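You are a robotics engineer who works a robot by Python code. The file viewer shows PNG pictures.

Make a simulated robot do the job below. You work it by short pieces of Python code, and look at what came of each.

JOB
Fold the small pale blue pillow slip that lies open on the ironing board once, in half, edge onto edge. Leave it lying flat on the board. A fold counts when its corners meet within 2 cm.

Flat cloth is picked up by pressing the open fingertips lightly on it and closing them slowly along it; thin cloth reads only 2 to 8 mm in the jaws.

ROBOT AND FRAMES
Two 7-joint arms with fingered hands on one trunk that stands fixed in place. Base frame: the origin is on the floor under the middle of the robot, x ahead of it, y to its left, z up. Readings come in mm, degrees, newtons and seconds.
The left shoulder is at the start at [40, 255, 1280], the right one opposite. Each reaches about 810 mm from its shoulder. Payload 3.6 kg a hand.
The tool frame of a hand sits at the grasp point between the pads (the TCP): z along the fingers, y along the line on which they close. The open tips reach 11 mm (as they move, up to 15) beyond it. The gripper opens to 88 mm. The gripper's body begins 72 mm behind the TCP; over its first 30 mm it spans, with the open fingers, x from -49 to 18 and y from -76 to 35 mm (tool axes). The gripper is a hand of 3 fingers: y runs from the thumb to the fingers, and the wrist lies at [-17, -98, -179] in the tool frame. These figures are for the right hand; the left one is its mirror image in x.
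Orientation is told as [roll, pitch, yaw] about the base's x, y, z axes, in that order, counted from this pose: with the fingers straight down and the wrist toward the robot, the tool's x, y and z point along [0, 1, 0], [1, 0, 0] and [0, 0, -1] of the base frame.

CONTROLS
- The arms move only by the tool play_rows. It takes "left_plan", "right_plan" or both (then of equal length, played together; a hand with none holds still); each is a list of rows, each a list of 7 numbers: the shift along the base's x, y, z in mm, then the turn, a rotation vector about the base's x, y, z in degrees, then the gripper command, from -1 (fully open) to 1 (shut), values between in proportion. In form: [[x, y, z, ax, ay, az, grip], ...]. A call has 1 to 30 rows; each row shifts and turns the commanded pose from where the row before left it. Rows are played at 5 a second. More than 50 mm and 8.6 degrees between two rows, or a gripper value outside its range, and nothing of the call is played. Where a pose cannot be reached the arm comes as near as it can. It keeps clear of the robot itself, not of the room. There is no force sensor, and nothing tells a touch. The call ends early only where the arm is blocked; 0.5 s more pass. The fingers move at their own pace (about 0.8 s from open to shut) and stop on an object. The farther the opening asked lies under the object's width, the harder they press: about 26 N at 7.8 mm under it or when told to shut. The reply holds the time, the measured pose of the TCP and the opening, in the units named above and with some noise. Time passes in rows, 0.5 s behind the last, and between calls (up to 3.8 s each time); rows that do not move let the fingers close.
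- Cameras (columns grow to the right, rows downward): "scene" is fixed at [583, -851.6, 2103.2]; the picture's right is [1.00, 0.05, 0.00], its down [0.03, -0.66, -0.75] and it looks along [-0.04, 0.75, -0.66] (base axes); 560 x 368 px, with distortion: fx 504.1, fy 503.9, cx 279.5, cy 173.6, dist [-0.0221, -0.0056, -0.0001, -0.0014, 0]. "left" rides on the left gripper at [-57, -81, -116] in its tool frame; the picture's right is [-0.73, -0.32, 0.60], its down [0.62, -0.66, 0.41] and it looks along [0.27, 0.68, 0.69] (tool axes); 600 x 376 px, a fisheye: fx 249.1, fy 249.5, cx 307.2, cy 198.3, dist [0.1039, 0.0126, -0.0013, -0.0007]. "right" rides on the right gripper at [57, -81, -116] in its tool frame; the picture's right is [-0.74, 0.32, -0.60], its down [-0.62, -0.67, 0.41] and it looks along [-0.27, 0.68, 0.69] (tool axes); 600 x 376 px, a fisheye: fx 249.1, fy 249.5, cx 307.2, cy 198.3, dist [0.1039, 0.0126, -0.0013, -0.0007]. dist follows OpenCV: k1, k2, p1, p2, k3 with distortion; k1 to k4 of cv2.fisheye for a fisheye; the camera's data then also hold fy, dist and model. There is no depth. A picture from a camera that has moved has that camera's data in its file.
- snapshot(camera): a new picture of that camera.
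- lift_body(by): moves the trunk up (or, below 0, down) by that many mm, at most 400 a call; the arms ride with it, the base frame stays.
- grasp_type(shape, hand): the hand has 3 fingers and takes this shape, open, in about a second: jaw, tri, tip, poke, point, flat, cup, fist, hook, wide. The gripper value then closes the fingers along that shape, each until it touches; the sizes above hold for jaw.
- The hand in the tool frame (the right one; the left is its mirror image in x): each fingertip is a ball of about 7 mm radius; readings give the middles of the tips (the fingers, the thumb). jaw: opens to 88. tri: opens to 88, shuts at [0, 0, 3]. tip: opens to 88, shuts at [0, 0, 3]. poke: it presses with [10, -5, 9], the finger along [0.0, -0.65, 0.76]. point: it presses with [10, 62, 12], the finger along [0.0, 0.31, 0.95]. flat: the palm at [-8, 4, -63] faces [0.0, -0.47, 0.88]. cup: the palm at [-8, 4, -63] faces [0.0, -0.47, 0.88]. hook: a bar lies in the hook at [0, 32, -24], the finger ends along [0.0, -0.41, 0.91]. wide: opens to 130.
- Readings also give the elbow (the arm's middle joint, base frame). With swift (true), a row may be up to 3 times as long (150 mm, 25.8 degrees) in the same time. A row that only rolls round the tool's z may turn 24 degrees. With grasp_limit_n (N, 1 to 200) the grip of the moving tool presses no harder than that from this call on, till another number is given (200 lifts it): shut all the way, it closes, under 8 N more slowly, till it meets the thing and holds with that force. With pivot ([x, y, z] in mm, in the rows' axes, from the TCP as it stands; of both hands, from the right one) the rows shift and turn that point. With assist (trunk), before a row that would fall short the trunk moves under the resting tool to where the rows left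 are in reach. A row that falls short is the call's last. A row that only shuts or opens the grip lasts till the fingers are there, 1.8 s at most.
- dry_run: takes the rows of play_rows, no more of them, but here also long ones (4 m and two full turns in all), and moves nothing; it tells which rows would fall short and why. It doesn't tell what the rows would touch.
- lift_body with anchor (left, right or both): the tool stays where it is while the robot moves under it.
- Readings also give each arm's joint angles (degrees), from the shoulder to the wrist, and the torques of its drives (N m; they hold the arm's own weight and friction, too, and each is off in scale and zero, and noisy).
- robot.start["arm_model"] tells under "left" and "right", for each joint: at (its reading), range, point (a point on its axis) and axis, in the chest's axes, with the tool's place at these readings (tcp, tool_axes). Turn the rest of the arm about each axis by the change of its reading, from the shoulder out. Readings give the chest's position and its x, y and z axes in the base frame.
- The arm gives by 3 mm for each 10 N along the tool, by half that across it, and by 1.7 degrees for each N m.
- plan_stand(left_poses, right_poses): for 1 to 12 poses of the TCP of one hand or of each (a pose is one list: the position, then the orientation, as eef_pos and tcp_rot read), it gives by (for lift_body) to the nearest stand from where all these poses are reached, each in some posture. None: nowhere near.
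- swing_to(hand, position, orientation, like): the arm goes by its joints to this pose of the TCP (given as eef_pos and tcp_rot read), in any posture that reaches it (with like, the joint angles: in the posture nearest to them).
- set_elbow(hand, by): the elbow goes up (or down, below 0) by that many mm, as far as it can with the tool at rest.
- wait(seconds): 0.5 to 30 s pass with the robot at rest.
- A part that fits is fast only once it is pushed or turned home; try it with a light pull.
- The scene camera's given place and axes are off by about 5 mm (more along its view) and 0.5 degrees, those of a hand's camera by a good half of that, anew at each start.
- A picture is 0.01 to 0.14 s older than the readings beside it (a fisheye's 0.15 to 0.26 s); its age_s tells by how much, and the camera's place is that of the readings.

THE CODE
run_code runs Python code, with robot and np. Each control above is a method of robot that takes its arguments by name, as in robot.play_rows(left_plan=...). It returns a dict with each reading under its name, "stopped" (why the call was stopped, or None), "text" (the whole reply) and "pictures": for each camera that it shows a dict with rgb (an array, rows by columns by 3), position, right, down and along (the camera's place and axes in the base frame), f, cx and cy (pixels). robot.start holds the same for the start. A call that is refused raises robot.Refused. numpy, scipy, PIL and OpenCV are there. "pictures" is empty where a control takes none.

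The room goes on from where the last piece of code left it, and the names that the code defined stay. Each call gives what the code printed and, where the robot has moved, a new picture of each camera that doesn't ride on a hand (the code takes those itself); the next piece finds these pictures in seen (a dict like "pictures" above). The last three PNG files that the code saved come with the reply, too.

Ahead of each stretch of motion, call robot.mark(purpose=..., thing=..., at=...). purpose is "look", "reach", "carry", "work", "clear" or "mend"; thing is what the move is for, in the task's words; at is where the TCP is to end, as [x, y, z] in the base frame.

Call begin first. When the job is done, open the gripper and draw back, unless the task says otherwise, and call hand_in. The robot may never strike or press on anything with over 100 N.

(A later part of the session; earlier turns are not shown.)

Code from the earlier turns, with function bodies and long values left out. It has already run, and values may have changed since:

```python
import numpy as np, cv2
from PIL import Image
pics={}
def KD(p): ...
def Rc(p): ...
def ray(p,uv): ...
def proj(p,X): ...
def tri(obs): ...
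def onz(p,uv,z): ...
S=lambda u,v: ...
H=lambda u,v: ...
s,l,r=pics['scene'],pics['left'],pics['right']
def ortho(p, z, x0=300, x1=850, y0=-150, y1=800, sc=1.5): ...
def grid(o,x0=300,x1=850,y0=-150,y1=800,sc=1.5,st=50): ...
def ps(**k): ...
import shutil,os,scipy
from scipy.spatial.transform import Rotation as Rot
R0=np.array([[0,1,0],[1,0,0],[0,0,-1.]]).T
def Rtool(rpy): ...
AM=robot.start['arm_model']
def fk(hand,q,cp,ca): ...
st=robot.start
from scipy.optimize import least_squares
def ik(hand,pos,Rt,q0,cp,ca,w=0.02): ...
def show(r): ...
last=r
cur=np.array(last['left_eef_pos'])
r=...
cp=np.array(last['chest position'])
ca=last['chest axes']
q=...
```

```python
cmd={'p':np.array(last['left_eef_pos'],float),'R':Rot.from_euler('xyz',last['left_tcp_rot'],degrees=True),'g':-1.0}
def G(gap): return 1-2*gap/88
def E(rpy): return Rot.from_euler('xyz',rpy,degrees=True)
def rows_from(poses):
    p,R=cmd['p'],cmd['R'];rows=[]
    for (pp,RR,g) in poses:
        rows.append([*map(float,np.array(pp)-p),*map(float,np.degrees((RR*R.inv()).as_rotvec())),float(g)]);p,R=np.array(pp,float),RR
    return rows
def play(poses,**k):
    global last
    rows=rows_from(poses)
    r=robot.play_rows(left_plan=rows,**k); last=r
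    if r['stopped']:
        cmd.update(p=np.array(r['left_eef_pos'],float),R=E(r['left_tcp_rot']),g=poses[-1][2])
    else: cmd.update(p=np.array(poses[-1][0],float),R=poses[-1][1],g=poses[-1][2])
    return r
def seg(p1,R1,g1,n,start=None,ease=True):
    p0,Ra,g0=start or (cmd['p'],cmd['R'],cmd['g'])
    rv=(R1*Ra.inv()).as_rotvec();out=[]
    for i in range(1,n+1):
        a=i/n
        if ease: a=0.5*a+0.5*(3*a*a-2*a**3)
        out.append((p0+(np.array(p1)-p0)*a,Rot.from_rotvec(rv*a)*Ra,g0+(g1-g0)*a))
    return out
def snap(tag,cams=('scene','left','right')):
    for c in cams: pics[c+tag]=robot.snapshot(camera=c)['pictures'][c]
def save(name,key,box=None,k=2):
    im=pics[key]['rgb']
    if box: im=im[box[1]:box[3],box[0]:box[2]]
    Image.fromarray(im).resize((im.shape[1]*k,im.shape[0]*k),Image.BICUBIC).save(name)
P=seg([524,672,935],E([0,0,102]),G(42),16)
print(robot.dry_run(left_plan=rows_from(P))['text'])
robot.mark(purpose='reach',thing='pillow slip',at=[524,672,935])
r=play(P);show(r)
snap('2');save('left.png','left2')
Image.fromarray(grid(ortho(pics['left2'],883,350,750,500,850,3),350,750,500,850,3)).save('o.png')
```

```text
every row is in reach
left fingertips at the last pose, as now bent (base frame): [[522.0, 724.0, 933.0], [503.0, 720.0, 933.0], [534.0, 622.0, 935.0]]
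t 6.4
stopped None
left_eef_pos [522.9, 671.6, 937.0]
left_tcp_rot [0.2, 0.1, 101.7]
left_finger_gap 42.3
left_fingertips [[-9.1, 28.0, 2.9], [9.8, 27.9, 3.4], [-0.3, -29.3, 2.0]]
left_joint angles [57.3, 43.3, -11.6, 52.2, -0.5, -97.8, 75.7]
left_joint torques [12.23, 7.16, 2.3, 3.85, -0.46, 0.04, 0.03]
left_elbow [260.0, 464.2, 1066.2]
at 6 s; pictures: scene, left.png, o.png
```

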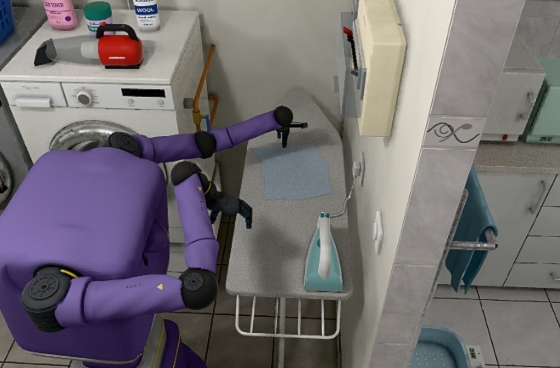

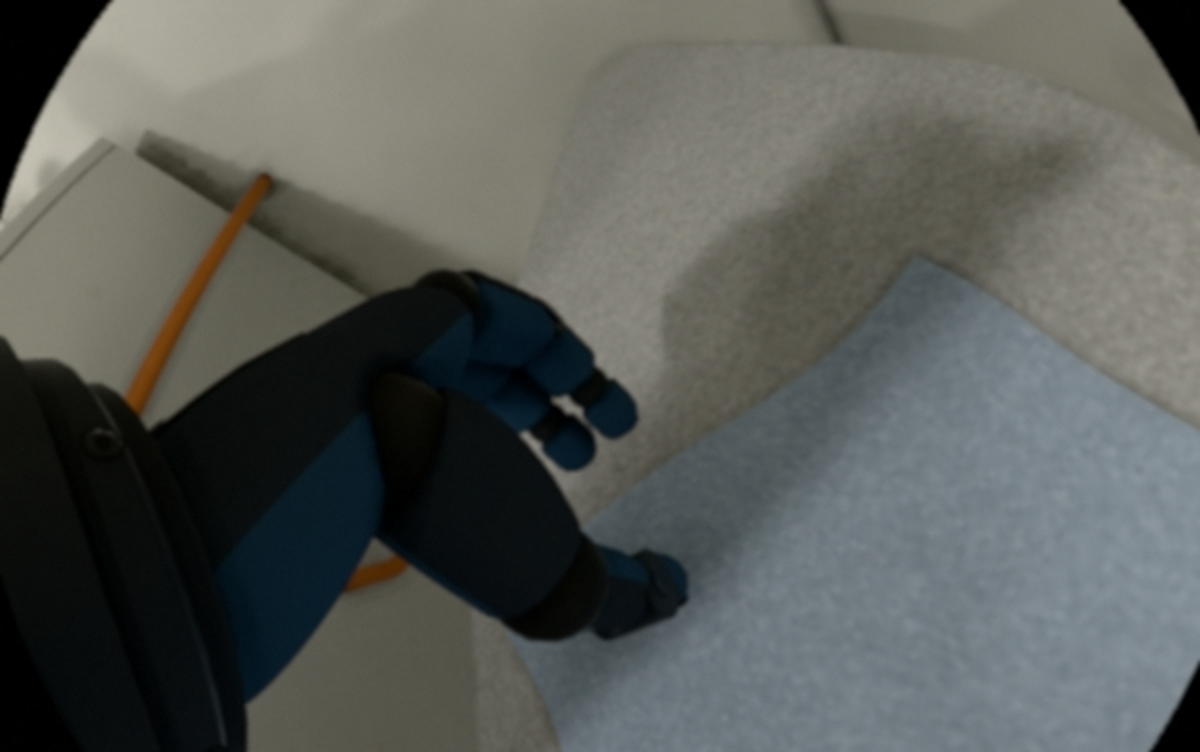

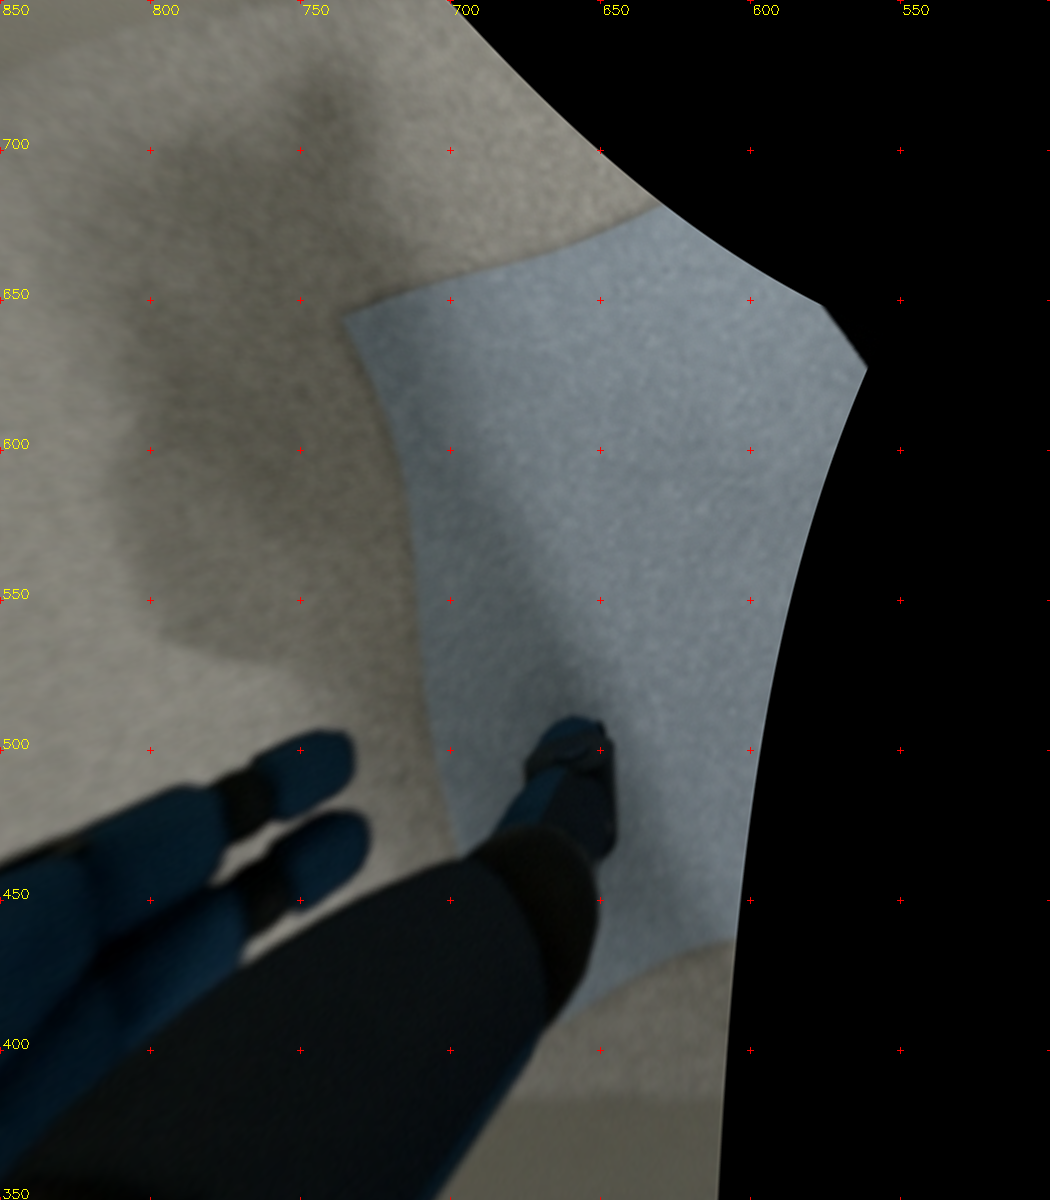

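```python
def corr(p,d):
    q=dict(p);R=Rc(p)@Rot.from_rotvec(np.radians(d[3:6])).as_matrix()
    q['position']=p['position']+Rc(p)@d[:3];q['right'],q['down'],q['along']=R.T;return q
obs=[('scene','A',S(263,392)),('scene','B',S(570,363)),('scene','C',S(667,613)),('scene','D',S(325,648)),
('left','C',H(645,280)),('left','D',H(801,398)),('left','A',H(560,657)),
('left1','C',H(592,228)),('left1','D',H(756,338)),('left1','A',H(480,655)),('left2','B',H(918,255)),
('right','C',(150.6,44.3)),('right','D',(56.3,114.4))]
def tips(r,h): return np.array(r[h+'_eef_pos'])+np.array(r[h+'_fingertips'])@Rtool(r[h+'_tcp_rot']).T
r2=last
fixed=[('left2',tips(r2,'left')[0],H(612,408)),('left2',tips(r2,'left')[1],H(570,443)),
('left',tips(st,'left')[0],H(593,367)),('left',tips(st,'left')[1],H(555,402)),
('right',tips(st,'right')[0],H(637,373)),('right',tips(st,'right')[1],H(673,406))]
for k,X,uv in fixed: print(k,proj(pics[k],X).round(1),uv)
names='ABCD'
def cam_of(k): return 0 if k.startswith('scene') else 1 if k.startswith('left') else 2
def f(x):
    z=x[8];D=x[9:].reshape(3,6);res=[]
    for k,n,uv in obs:
        i=names.index(n);res+=list((proj(corr(pics[k],D[cam_of(k)]),[x[2*i],x[2*i+1],z])[0]-uv)/0.8)
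    for k,X,uv in fixed: res+=list((proj(corr(pics[k],D[cam_of(k)]),X)[0]-uv)/2.5)
    res+=list(D[0]/[4,4,7,.4,.4,.4])+list(D[1]/[2.5,2.5,3,.3,.3,.3])+list(D[2]/[2.5,2.5,3,.3,.3,.3])
    return np.array(res)
o=least_squares(f,np.r_[400,680,638,728,708,444,470,397,883,np.zeros(18)])
cov=np.linalg.inv(o.jac.T@o.jac)
print(o.x[:9].round(1),np.sqrt(np.diag(cov))[:9].round(1));print(o.x[9:].reshape(3,6).round(2));print(o.fun.round(1))
DC=o.x[9:].reshape(3,6);CN={n:o.x[2*i:2*i+2] for i,n in enumerate(names)};ZB=o.x[8]
def cp_(k): return corr(pics[k],DC[cam_of(k)])
```

```text
left2 [[308.9 208.5]] (305.75, 203.75)
left2 [[289.4 225.4]] (284.75, 221.25)
left [[300.3 185.3]] (296.25, 183.25)
left [[281.4 202.3]] (277.25, 200.75)
right [[313.8 186.1]] (318.25, 186.25)
right [[332.5 204. ]] (336.25, 202.75)
[403.  688.7 646.6 736.3 712.7 445.9 472.1 398.7 876.9] [2.1 3.4 1.6 2.3 3.3 2.  2.  1.4 2.8]
[[ 0.45  0.87 -3.53 -0.03  0.22  0.14]
 [ 1.88  1.8   0.49 -0.14  0.13 -0.03]
 [-2.17  0.01  1.42 -0.11 -0.05 -0.01]]
[-0.4 -0.7  0.6 -0.5  0.2  0.6 -0.3  0.6  0.1 -0.1  0.9 -0.3  1.2  1.
 -0.5  0.1 -0.7  0.5 -1.  -1.1 -0.1  0.1 -0.2  0.4  0.2 -0.3 -0.1  0.6
  0.5  0.4  0.4 -0.4  0.4 -0.6 -0.5 -0.3 -0.2  0.3  0.1  0.2 -0.5 -0.1
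  0.5  0.4  0.8  0.7  0.2 -0.5  0.4 -0.1 -0.9  0.   0.5 -0.4 -0.2 -0. ]
at 6 s; pictures: none, as the robot has not moved
```

```python
mAB=(CN['A']+CN['B'])/2;mCD=(CN['C']+CN['D'])/2
u=(mCD-mAB);L=np.linalg.norm(u);u/=L;w=np.array([-u[1],u[0]])
print(mAB,mCD,L,u,w,np.degrees(np.arctan2(-u[1],-u[0])))
def prof(k,c,d,z,rng=np.arange(-20,21,2.),wd=10):
    p=cp_(k);out=[]
    for t in rng:
        pts=np.array([[*(c+d*t+np.array([-d[1],d[0]])*s_),z] for s_ in np.linspace(-wd,wd,11)])
        uv=proj(p,pts).astype(np.float32)
        col=cv2.remap(p['rgb'],uv[None,:,0],uv[None,:,1],cv2.INTER_LINEAR)[0].astype(float).mean(0)
        out.append((col[2]-col[0])/col.sum())
    out=np.array(out);mid=(out[:3].mean()+out[-3:].mean())/2
    i=np.where(np.diff(np.sign(out-mid))!=0)[0][0]
    return rng[i]+(mid-out[i])/(out[i+1]-out[i])*(rng[1]-rng[0])
print('AB edge offset along u',prof('left2',mAB,u,ZB),prof('scene',mAB,u,ZB))
print('CD edge offset along u',prof('right',mCD,u,ZB,np.arange(-20,35,2.)),prof('scene',mCD,u,ZB,np.arange(-20,35,2.)))
```

```text
[524.79426267 712.48915862] [592.41264422 422.29641345] 297.9665667036275 [ 0.22693278 -0.97391042] [0.97391042 0.22693278] 103.1165587002907
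AB edge offset along u 3.265915146774274 3.3390193886003487
CD edge offset along u 12.740705268835557 14.268364024340848
at 6 s; pictures: none, as the robot has not moved
```

```python
YAW=103.1
def P3(t,z,sw=0): return np.r_[mAB+u*t+w*sw,z]
robot.mark(purpose='reach',thing='pillow slip',at=list(P3(39,885)))
P=seg(P3(39,897),E([0,0,YAW]),G(42),4)
P+=seg(P3(39,885),E([0,0,YAW]),G(42),4,start=P[-1],ease=False)
r=play(P);show(r);print(cmd['p'])
snap('3');save('left.png','left3')
```

```text
t 8.3
stopped None
left_eef_pos [532.6, 673.9, 891.8]
left_tcp_rot [0.1, -0.4, 103.3]
left_finger_gap 42.4
left_fingertips [[-10.0, 29.9, 3.6], [9.4, 29.3, 2.8], [-0.3, -29.3, 2.0]]
left_joint angles [60.3, 39.5, -13.3, 38.9, -3.5, -88.5, 79.4]
left_joint torques [9.66, 3.74, 1.15, 1.69, 0.38, -0.14, -0.01]
left_elbow [275.8, 449.7, 1070.5]
[533.64464112 674.50665211 885.        ]
at 8 s; pictures: scene, left.png
```

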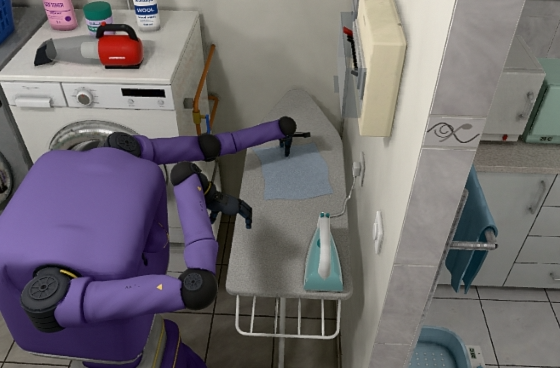

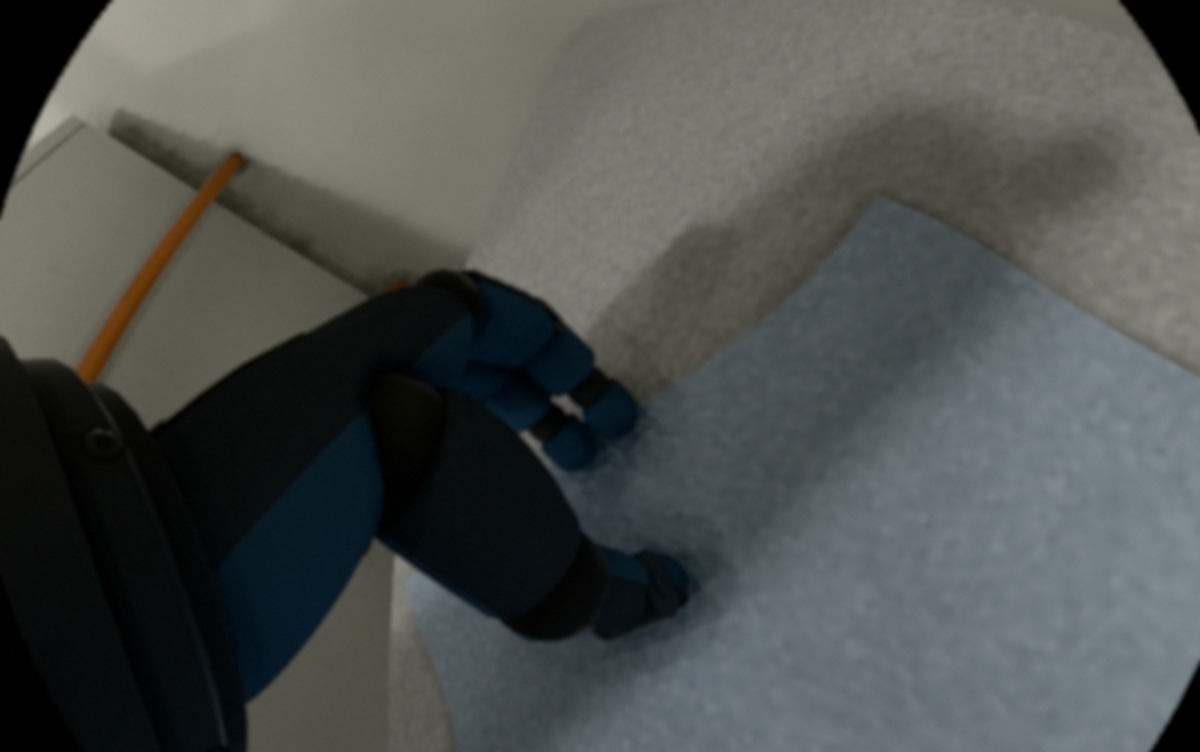

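```python
r3=last
def jac(r):
    q=np.array(r['left_joint angles']);cp=np.array(r['chest position']);ca=r['chest axes']
    p0=fk('left',q,cp,ca)[0]
    return np.array([(fk('left',q+np.eye(7)[i]*0.1,cp,ca)[0]-p0)/np.radians(0.1)/1000 for i in range(7)])
J=jac(r3);dt=np.array(r3['left_joint torques'])-np.array(r2['left_joint torques'])
print(J.round(2),dt,np.linalg.lstsq(J,-dt,rcond=None)[0])
T=tips(r3,'left');print(T.round(1),((T[:,:2]-mAB)@u).round(1))
for z in [877,879,881,883]:
    print(z,onz(cp_('left3'),H(880,196),z).round(1),onz(cp_('left2'),H(918,255),z).round(1),prof('left3',mAB+w*30,u,z,wd=4),prof('left2',mAB+w*30,u,z,wd=4),prof('left2',mAB,u,z,wd=4))
im=cv2.resize(pics['left3']['rgb'][170:340,240:400],None,fx=6,fy=6,interpolation=cv2.INTER_CUBIC)
im=np.clip(im*1.8,0,255).astype(np.uint8)
for t in T:
    for X,c in [(t,(255,0,0)),(t-[0,0,7],(0,255,0))]:
        uv=(proj(cp_('left3'),X)[0]-[240,170]+.5)*6;cv2.circle(im,tuple(uv.astype(int)),4,c,-1)
Image.fromarray(im).save('z.png')
```

```text
[[ 0.3  -0.    0.47]
 [-0.34  0.55  0.25]
 [-0.    0.03  0.04]
 [ 0.26 -0.08  0.27]
 [ 0.08 -0.16 -0.09]
 [ 0.19  0.07  0.03]
 [ 0.03  0.02  0.01]] [-2.57 -3.42 -1.15 -2.16  0.84 -0.18 -0.04] [-0.89462805  2.28285899  6.99373128]
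[[535.4 705.3 888.4]
 [516.7 700.3 889.2]
 [539.6 645.5 889.6]] [ 9.4 10.1 68.6]
877 [645.1 736.3 877. ] [646.7 736.3 877. ] 9.037541035770671 7.659860241356326 3.3251338542825404
879 [644.5 734.2 879. ] [646.1 734.7 879. ] 10.796183551998128 9.046560340163905 4.720776153023372
881 [643.9 732.2 881. ] [645.5 733.2 881. ] 12.54651835544772 10.423876004637657 5.936905591262093
883 [643.3 730.1 883. ] [644.9 731.7 883. ] 14.193394428689635 11.648173311878647 7.269586116881012
at 8 s; pictures: z.png
```

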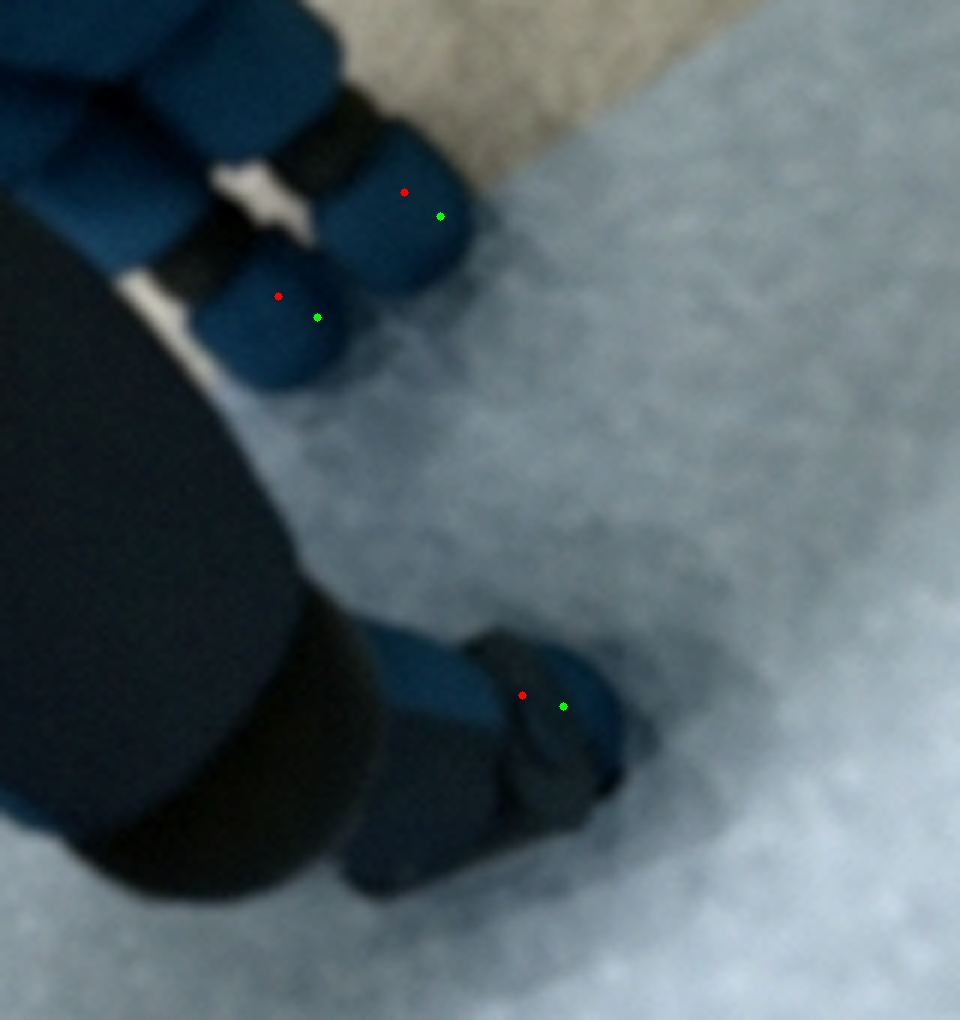

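```python
robot.mark(purpose='work',thing='pillow slip',at=list(P3(59,886)))
P=seg(P3(59,886),E([0,0,YAW]),1.0,12,ease=False)
P+=[P[-1]]
r=play(P);show(r);print(cmd['p'])
snap('4');save('left.png','left4');save('s.png','scene4',(230,100,370,230),7)
```

```text
t 11.2
stopped None
left_eef_pos [538.5, 655.7, 891.6]
left_tcp_rot [0.1, -0.4, 103.4]
left_finger_gap 7.7
left_fingertips [[-10.0, 11.9, 3.9], [10.1, 12.7, 2.9], [-0.7, -3.8, -0.2]]
left_joint angles [58.4, 38.5, -13.0, 43.5, -3.7, -91.9, 80.8]
left_joint torques [9.66, 3.07, 1.61, 2.61, 0.84, -0.37, -0.1]
left_elbow [273.7, 441.9, 1061.7]
[538.18329673 655.02844364 886.        ]
at 11 s; pictures: scene, left.png, s.png
```

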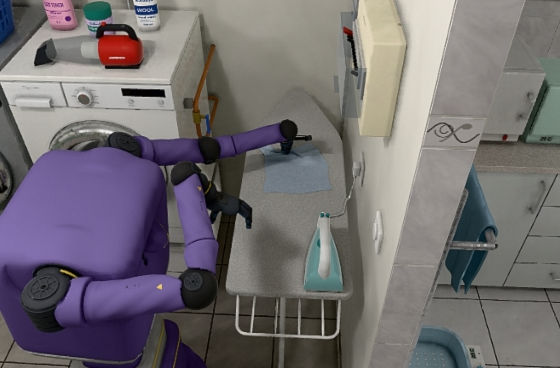

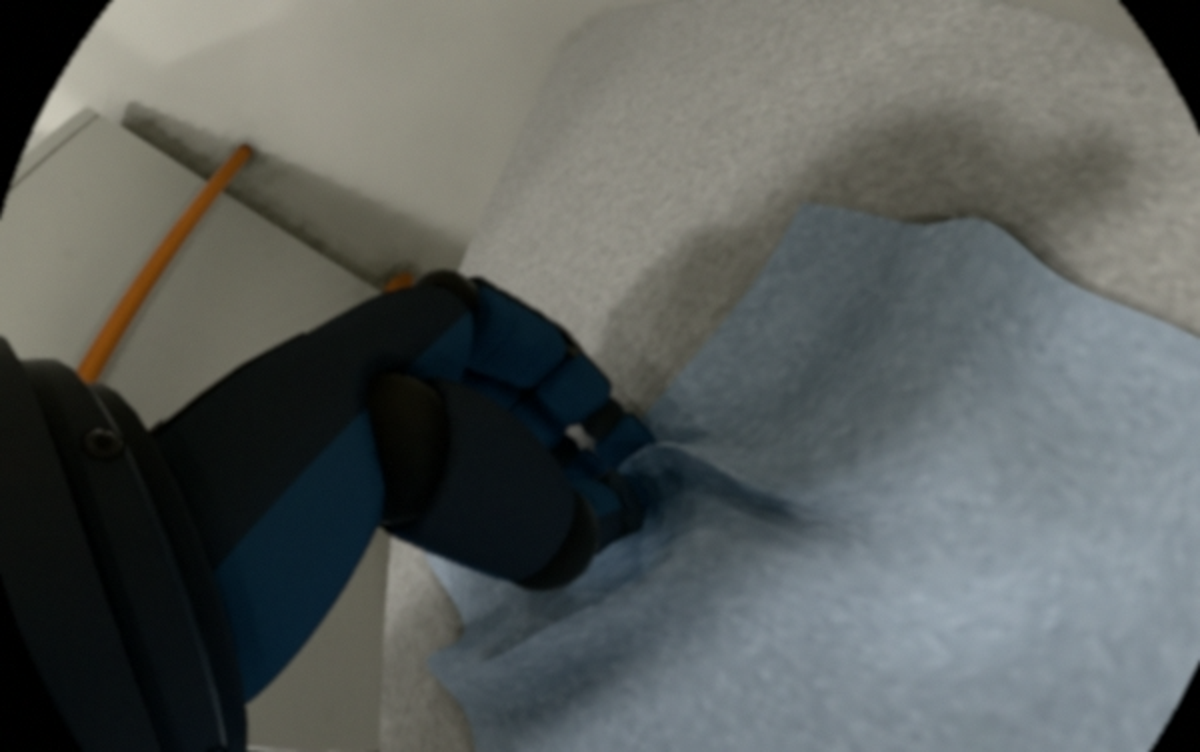

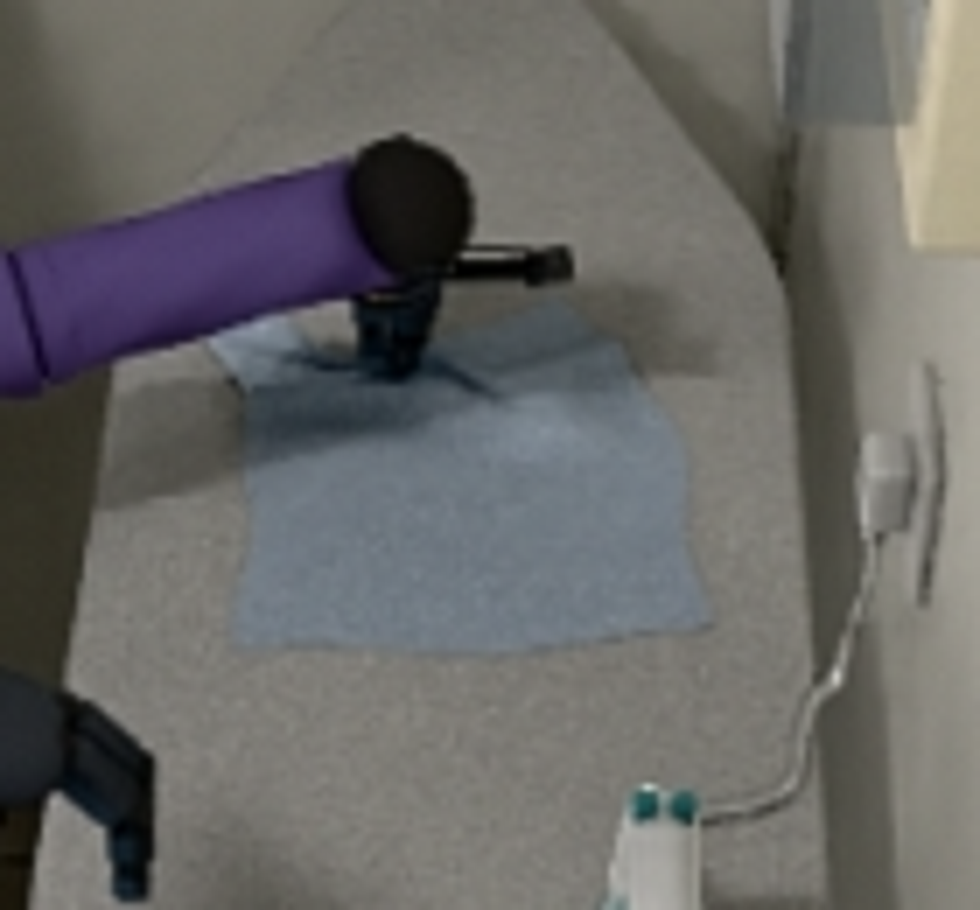

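```python
def osave(name,key,z=878,box=(350,780,330,800),sc=2.5,gain=1.4):
    o=np.clip(ortho(cp_(key),z,*box,sc)*gain,0,255).astype(np.uint8)
    Image.fromarray(grid(o,*box,sc)).save(name)
osave('o1.png','scene4');osave('o2.png','right4');osave('o3.png','left4')
```

```text
at 11 s; pictures: o1.png, o2.png, o3.png
```

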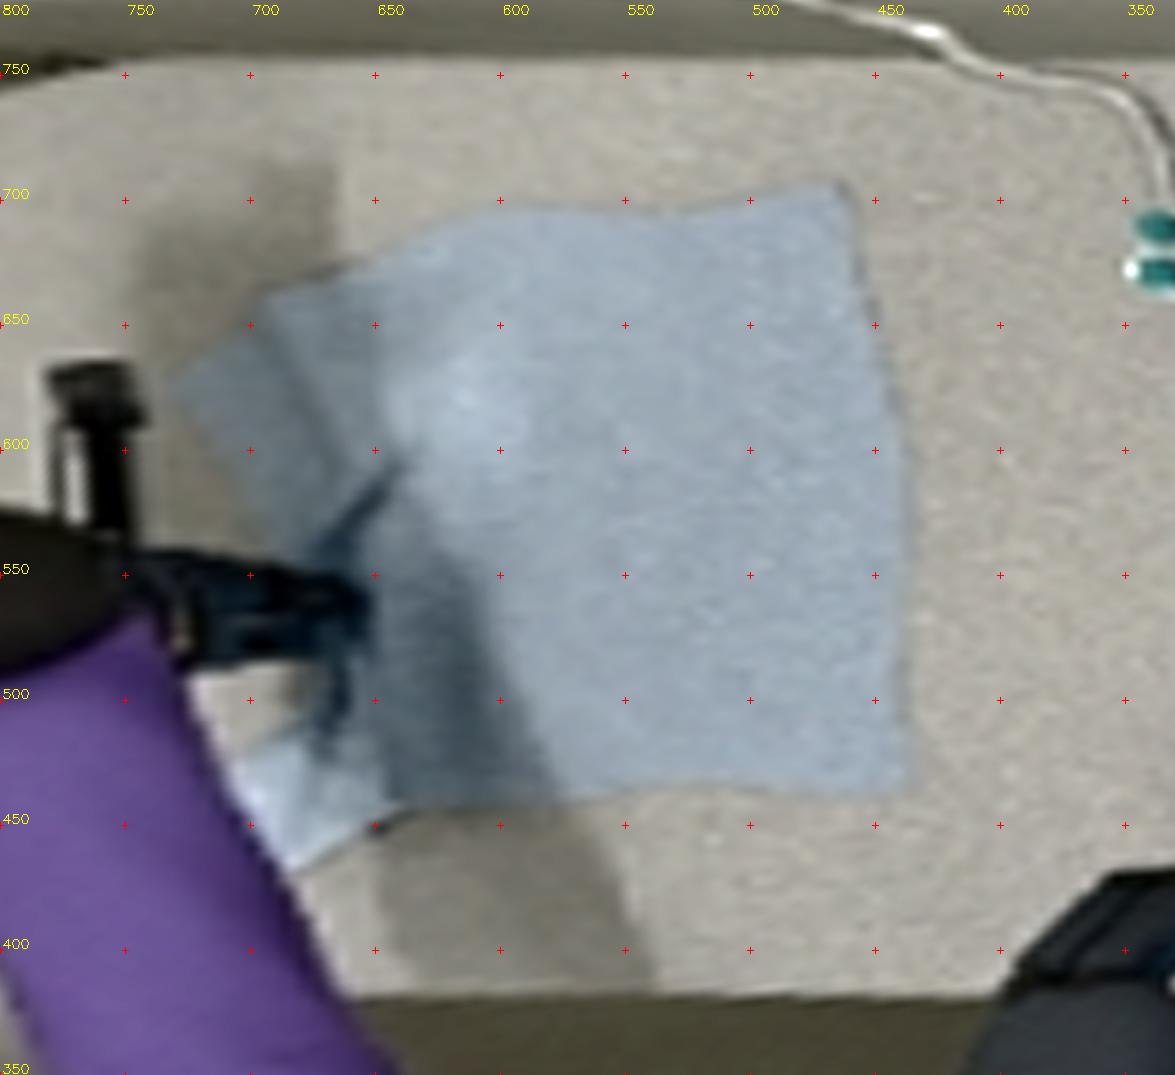

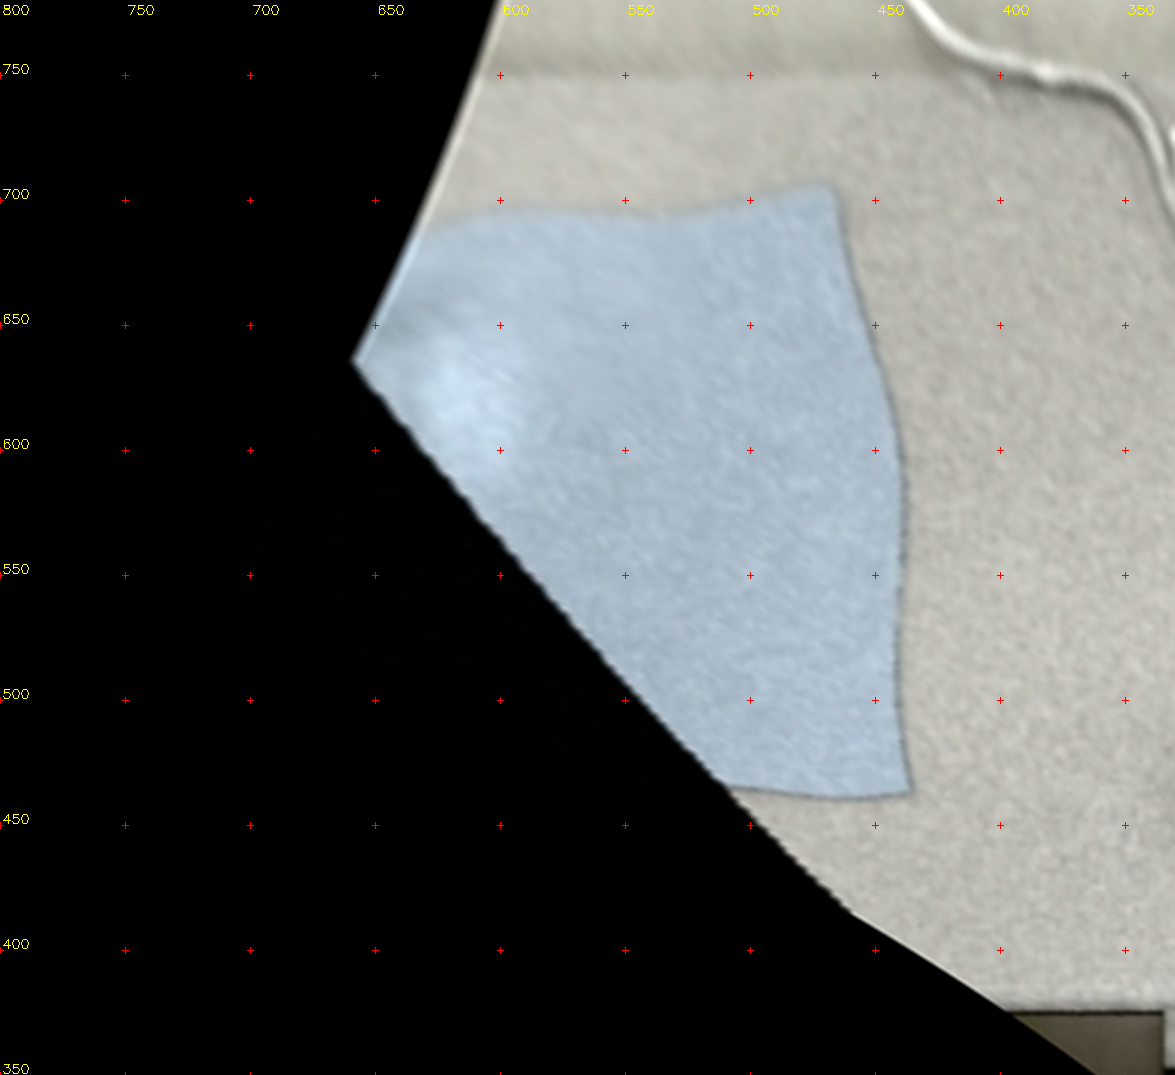

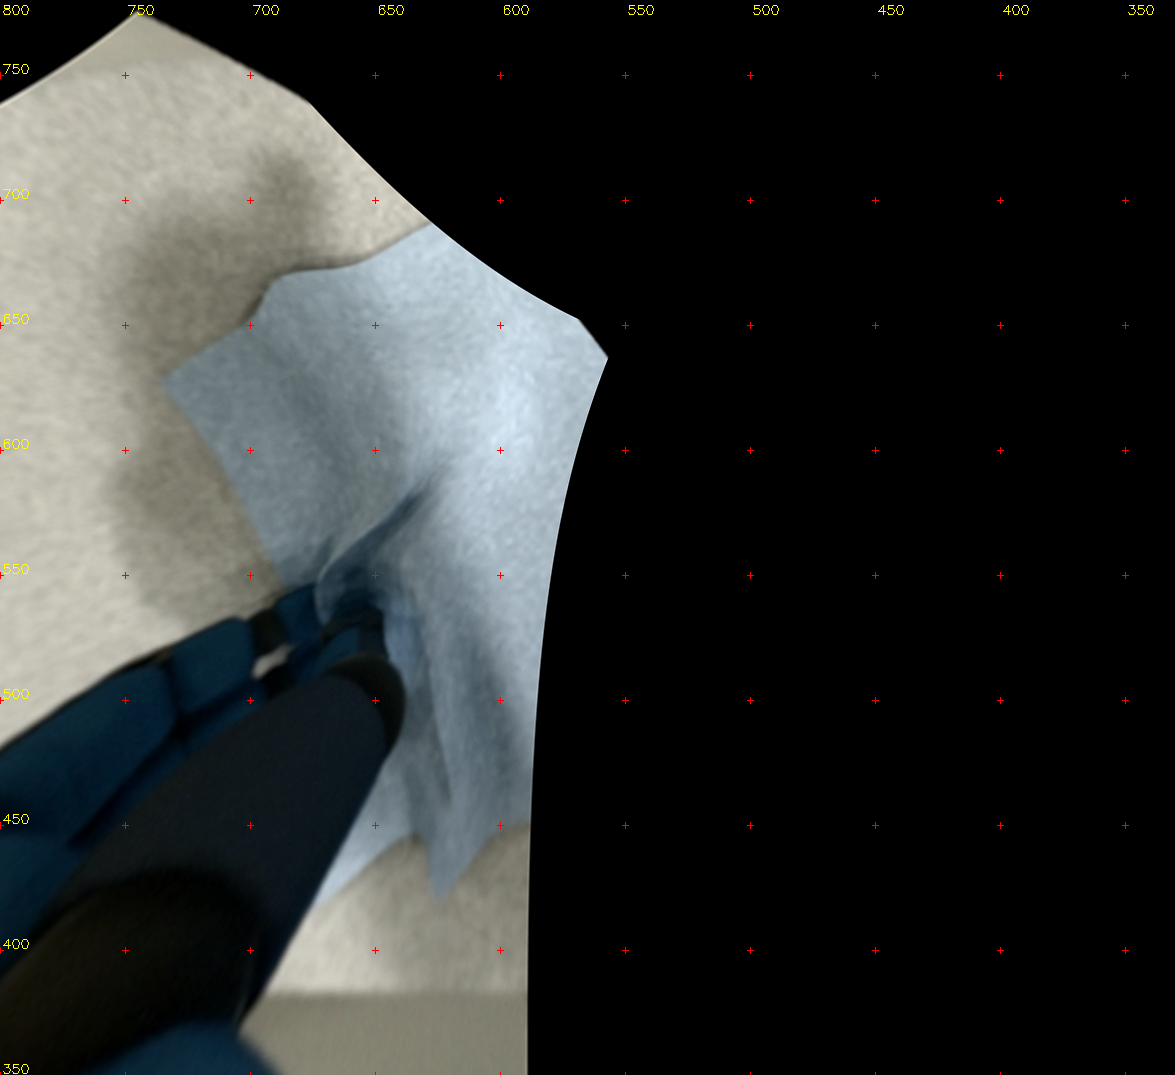

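```python
C1=np.array([706,466.]);D1=np.array([463,435.]);m1=(C1+D1)/2
w1=(C1-D1)/np.linalg.norm(C1-D1);v1=np.array([-w1[1],w1[0]])
def Q(t,z,sw=0): return np.r_[m1+v1*t+w1*sw,z]
print((cmd['p'][:2]-m1)@v1,(cmd['p'][:2]-m1)@w1)
def Rf(yaw,tilt): return E([0,0,yaw])*E([0,tilt,0])   # tilt<0: fingers point along +tool y
print(Rf(100,-15).as_matrix()@R0)
robot.mark(purpose='work',thing='pillow slip',at=list(Q(175,955,-10)))
P=seg(Q(203,912,-18),Rf(102,0),1,3,ease=False)
P+=seg(Q(175,955,-10),Rf(100,-8),1,5,start=P[-1],ease=False)
print(robot.dry_run(left_plan=rows_from(P))['text'])
r=play(P);show(r)
snap('5');save('left.png','left5');save('s.png','scene5',(230,100,370,230),7);save('r.png','right5',(0,0,200,150),5)
```

```text
208.74538844642962 -20.06200540026876
[[-0.98480775 -0.16773126 -0.04494346]
 [-0.17364818  0.95125124  0.254887  ]
 [ 0.          0.25881905 -0.96592583]]
every row is in reach
left fingertips at the last pose, as now bent (base frame): [[559.0, 637.0, 955.0], [540.0, 633.0, 955.0], [553.0, 620.0, 956.0]]
t 13.3
stopped None
left_eef_pos [551.6, 622.7, 956.2]
left_tcp_rot [0.4, -8.1, 100.3]
left_finger_gap 7.3
left_fingertips [[-9.8, 10.5, 3.0], [9.0, 11.4, 3.0], [-0.7, -3.8, -0.2]]
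left_joint angles [59.4, 39.1, -19.4, 57.7, -6.3, -103.9, 80.0]
left_joint torques [13.0, 5.15, 2.53, 3.72, -0.69, -0.02, 0.02]
left_elbow [276.7, 441.4, 1062.3]
at 13 s; pictures: scene, left.png, s.png, r.png
```

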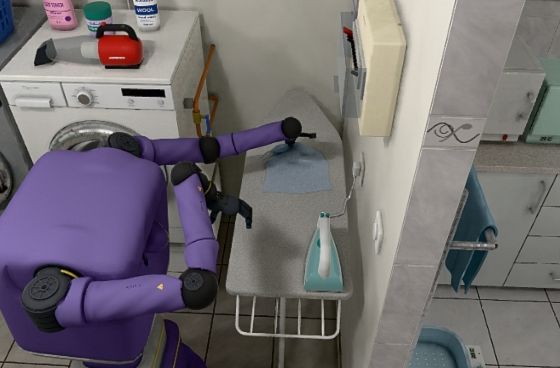

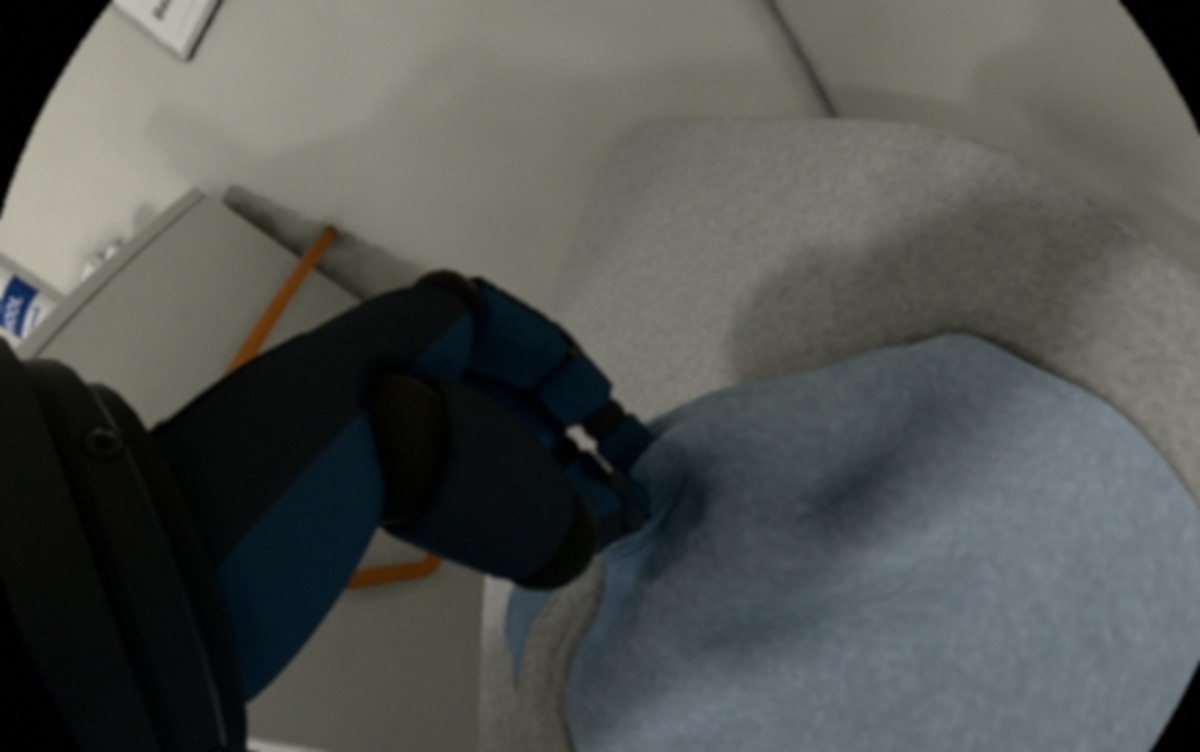

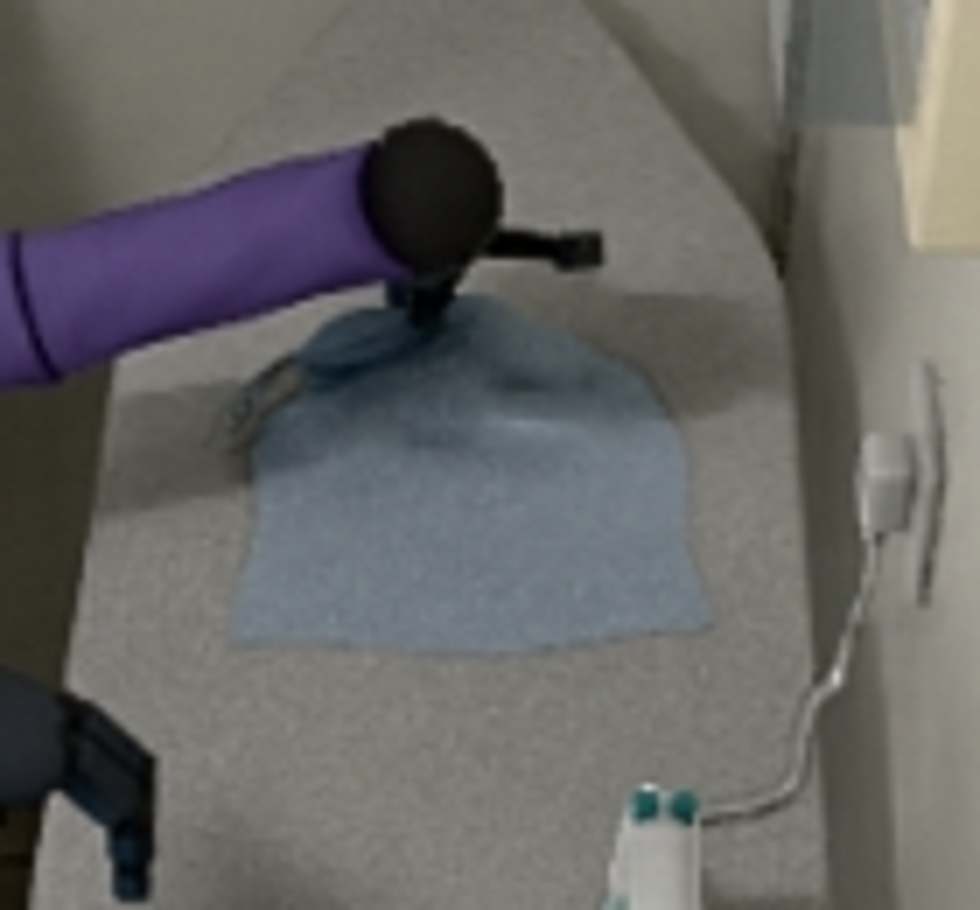

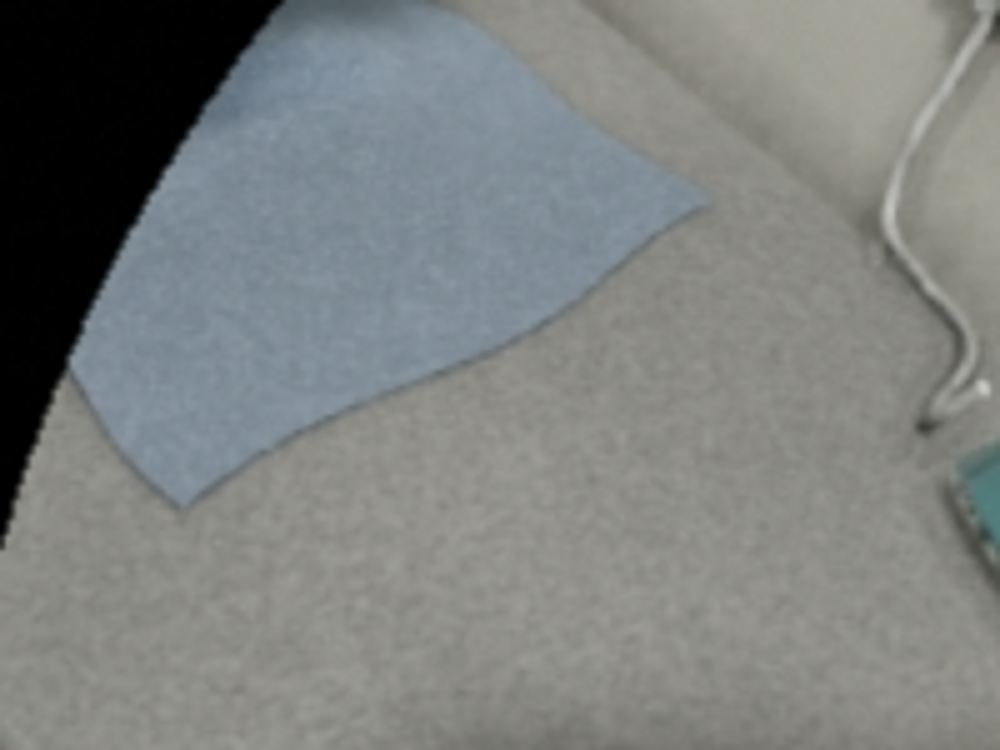

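```python
def avg(cam,n=8):
    ps_=[robot.snapshot(camera=cam)['pictures'][cam] for _ in range(n)]
    p=dict(ps_[-1]);p['rgb']=np.mean([q['rgb'].astype(float) for q in ps_],0).round().astype(np.uint8)
    for k in ['position','right','down','along']: p[k]=np.mean([q[k] for q in ps_],0)
    return p
def zoom(name,key,box,k,gain=1.6):
    im=pics[key]['rgb'][box[1]:box[3],box[0]:box[2]]
    im=cv2.resize(np.clip(im*gain,0,255).astype(np.uint8),None,fx=k,fy=k,interpolation=cv2.INTER_LANCZOS4)
    Image.fromarray(im).save(name)
pics['scene5']=avg('scene');pics['left5']=avg('left',4)
zoom('s.png','scene5',(250,125,345,205),12);zoom('l.png','left5',(220,140,600,376),3)
print(tri([(cp_('scene5'),(263,163.5)),(cp_('left5'),H(517,690))]))
print(robot.snapshot(camera='scene').get('t'))
```

```text
(array([450.1, 585.8, 895. ]), array([10., 10.]))
None
at 15 s; pictures: s.png, l.png
```

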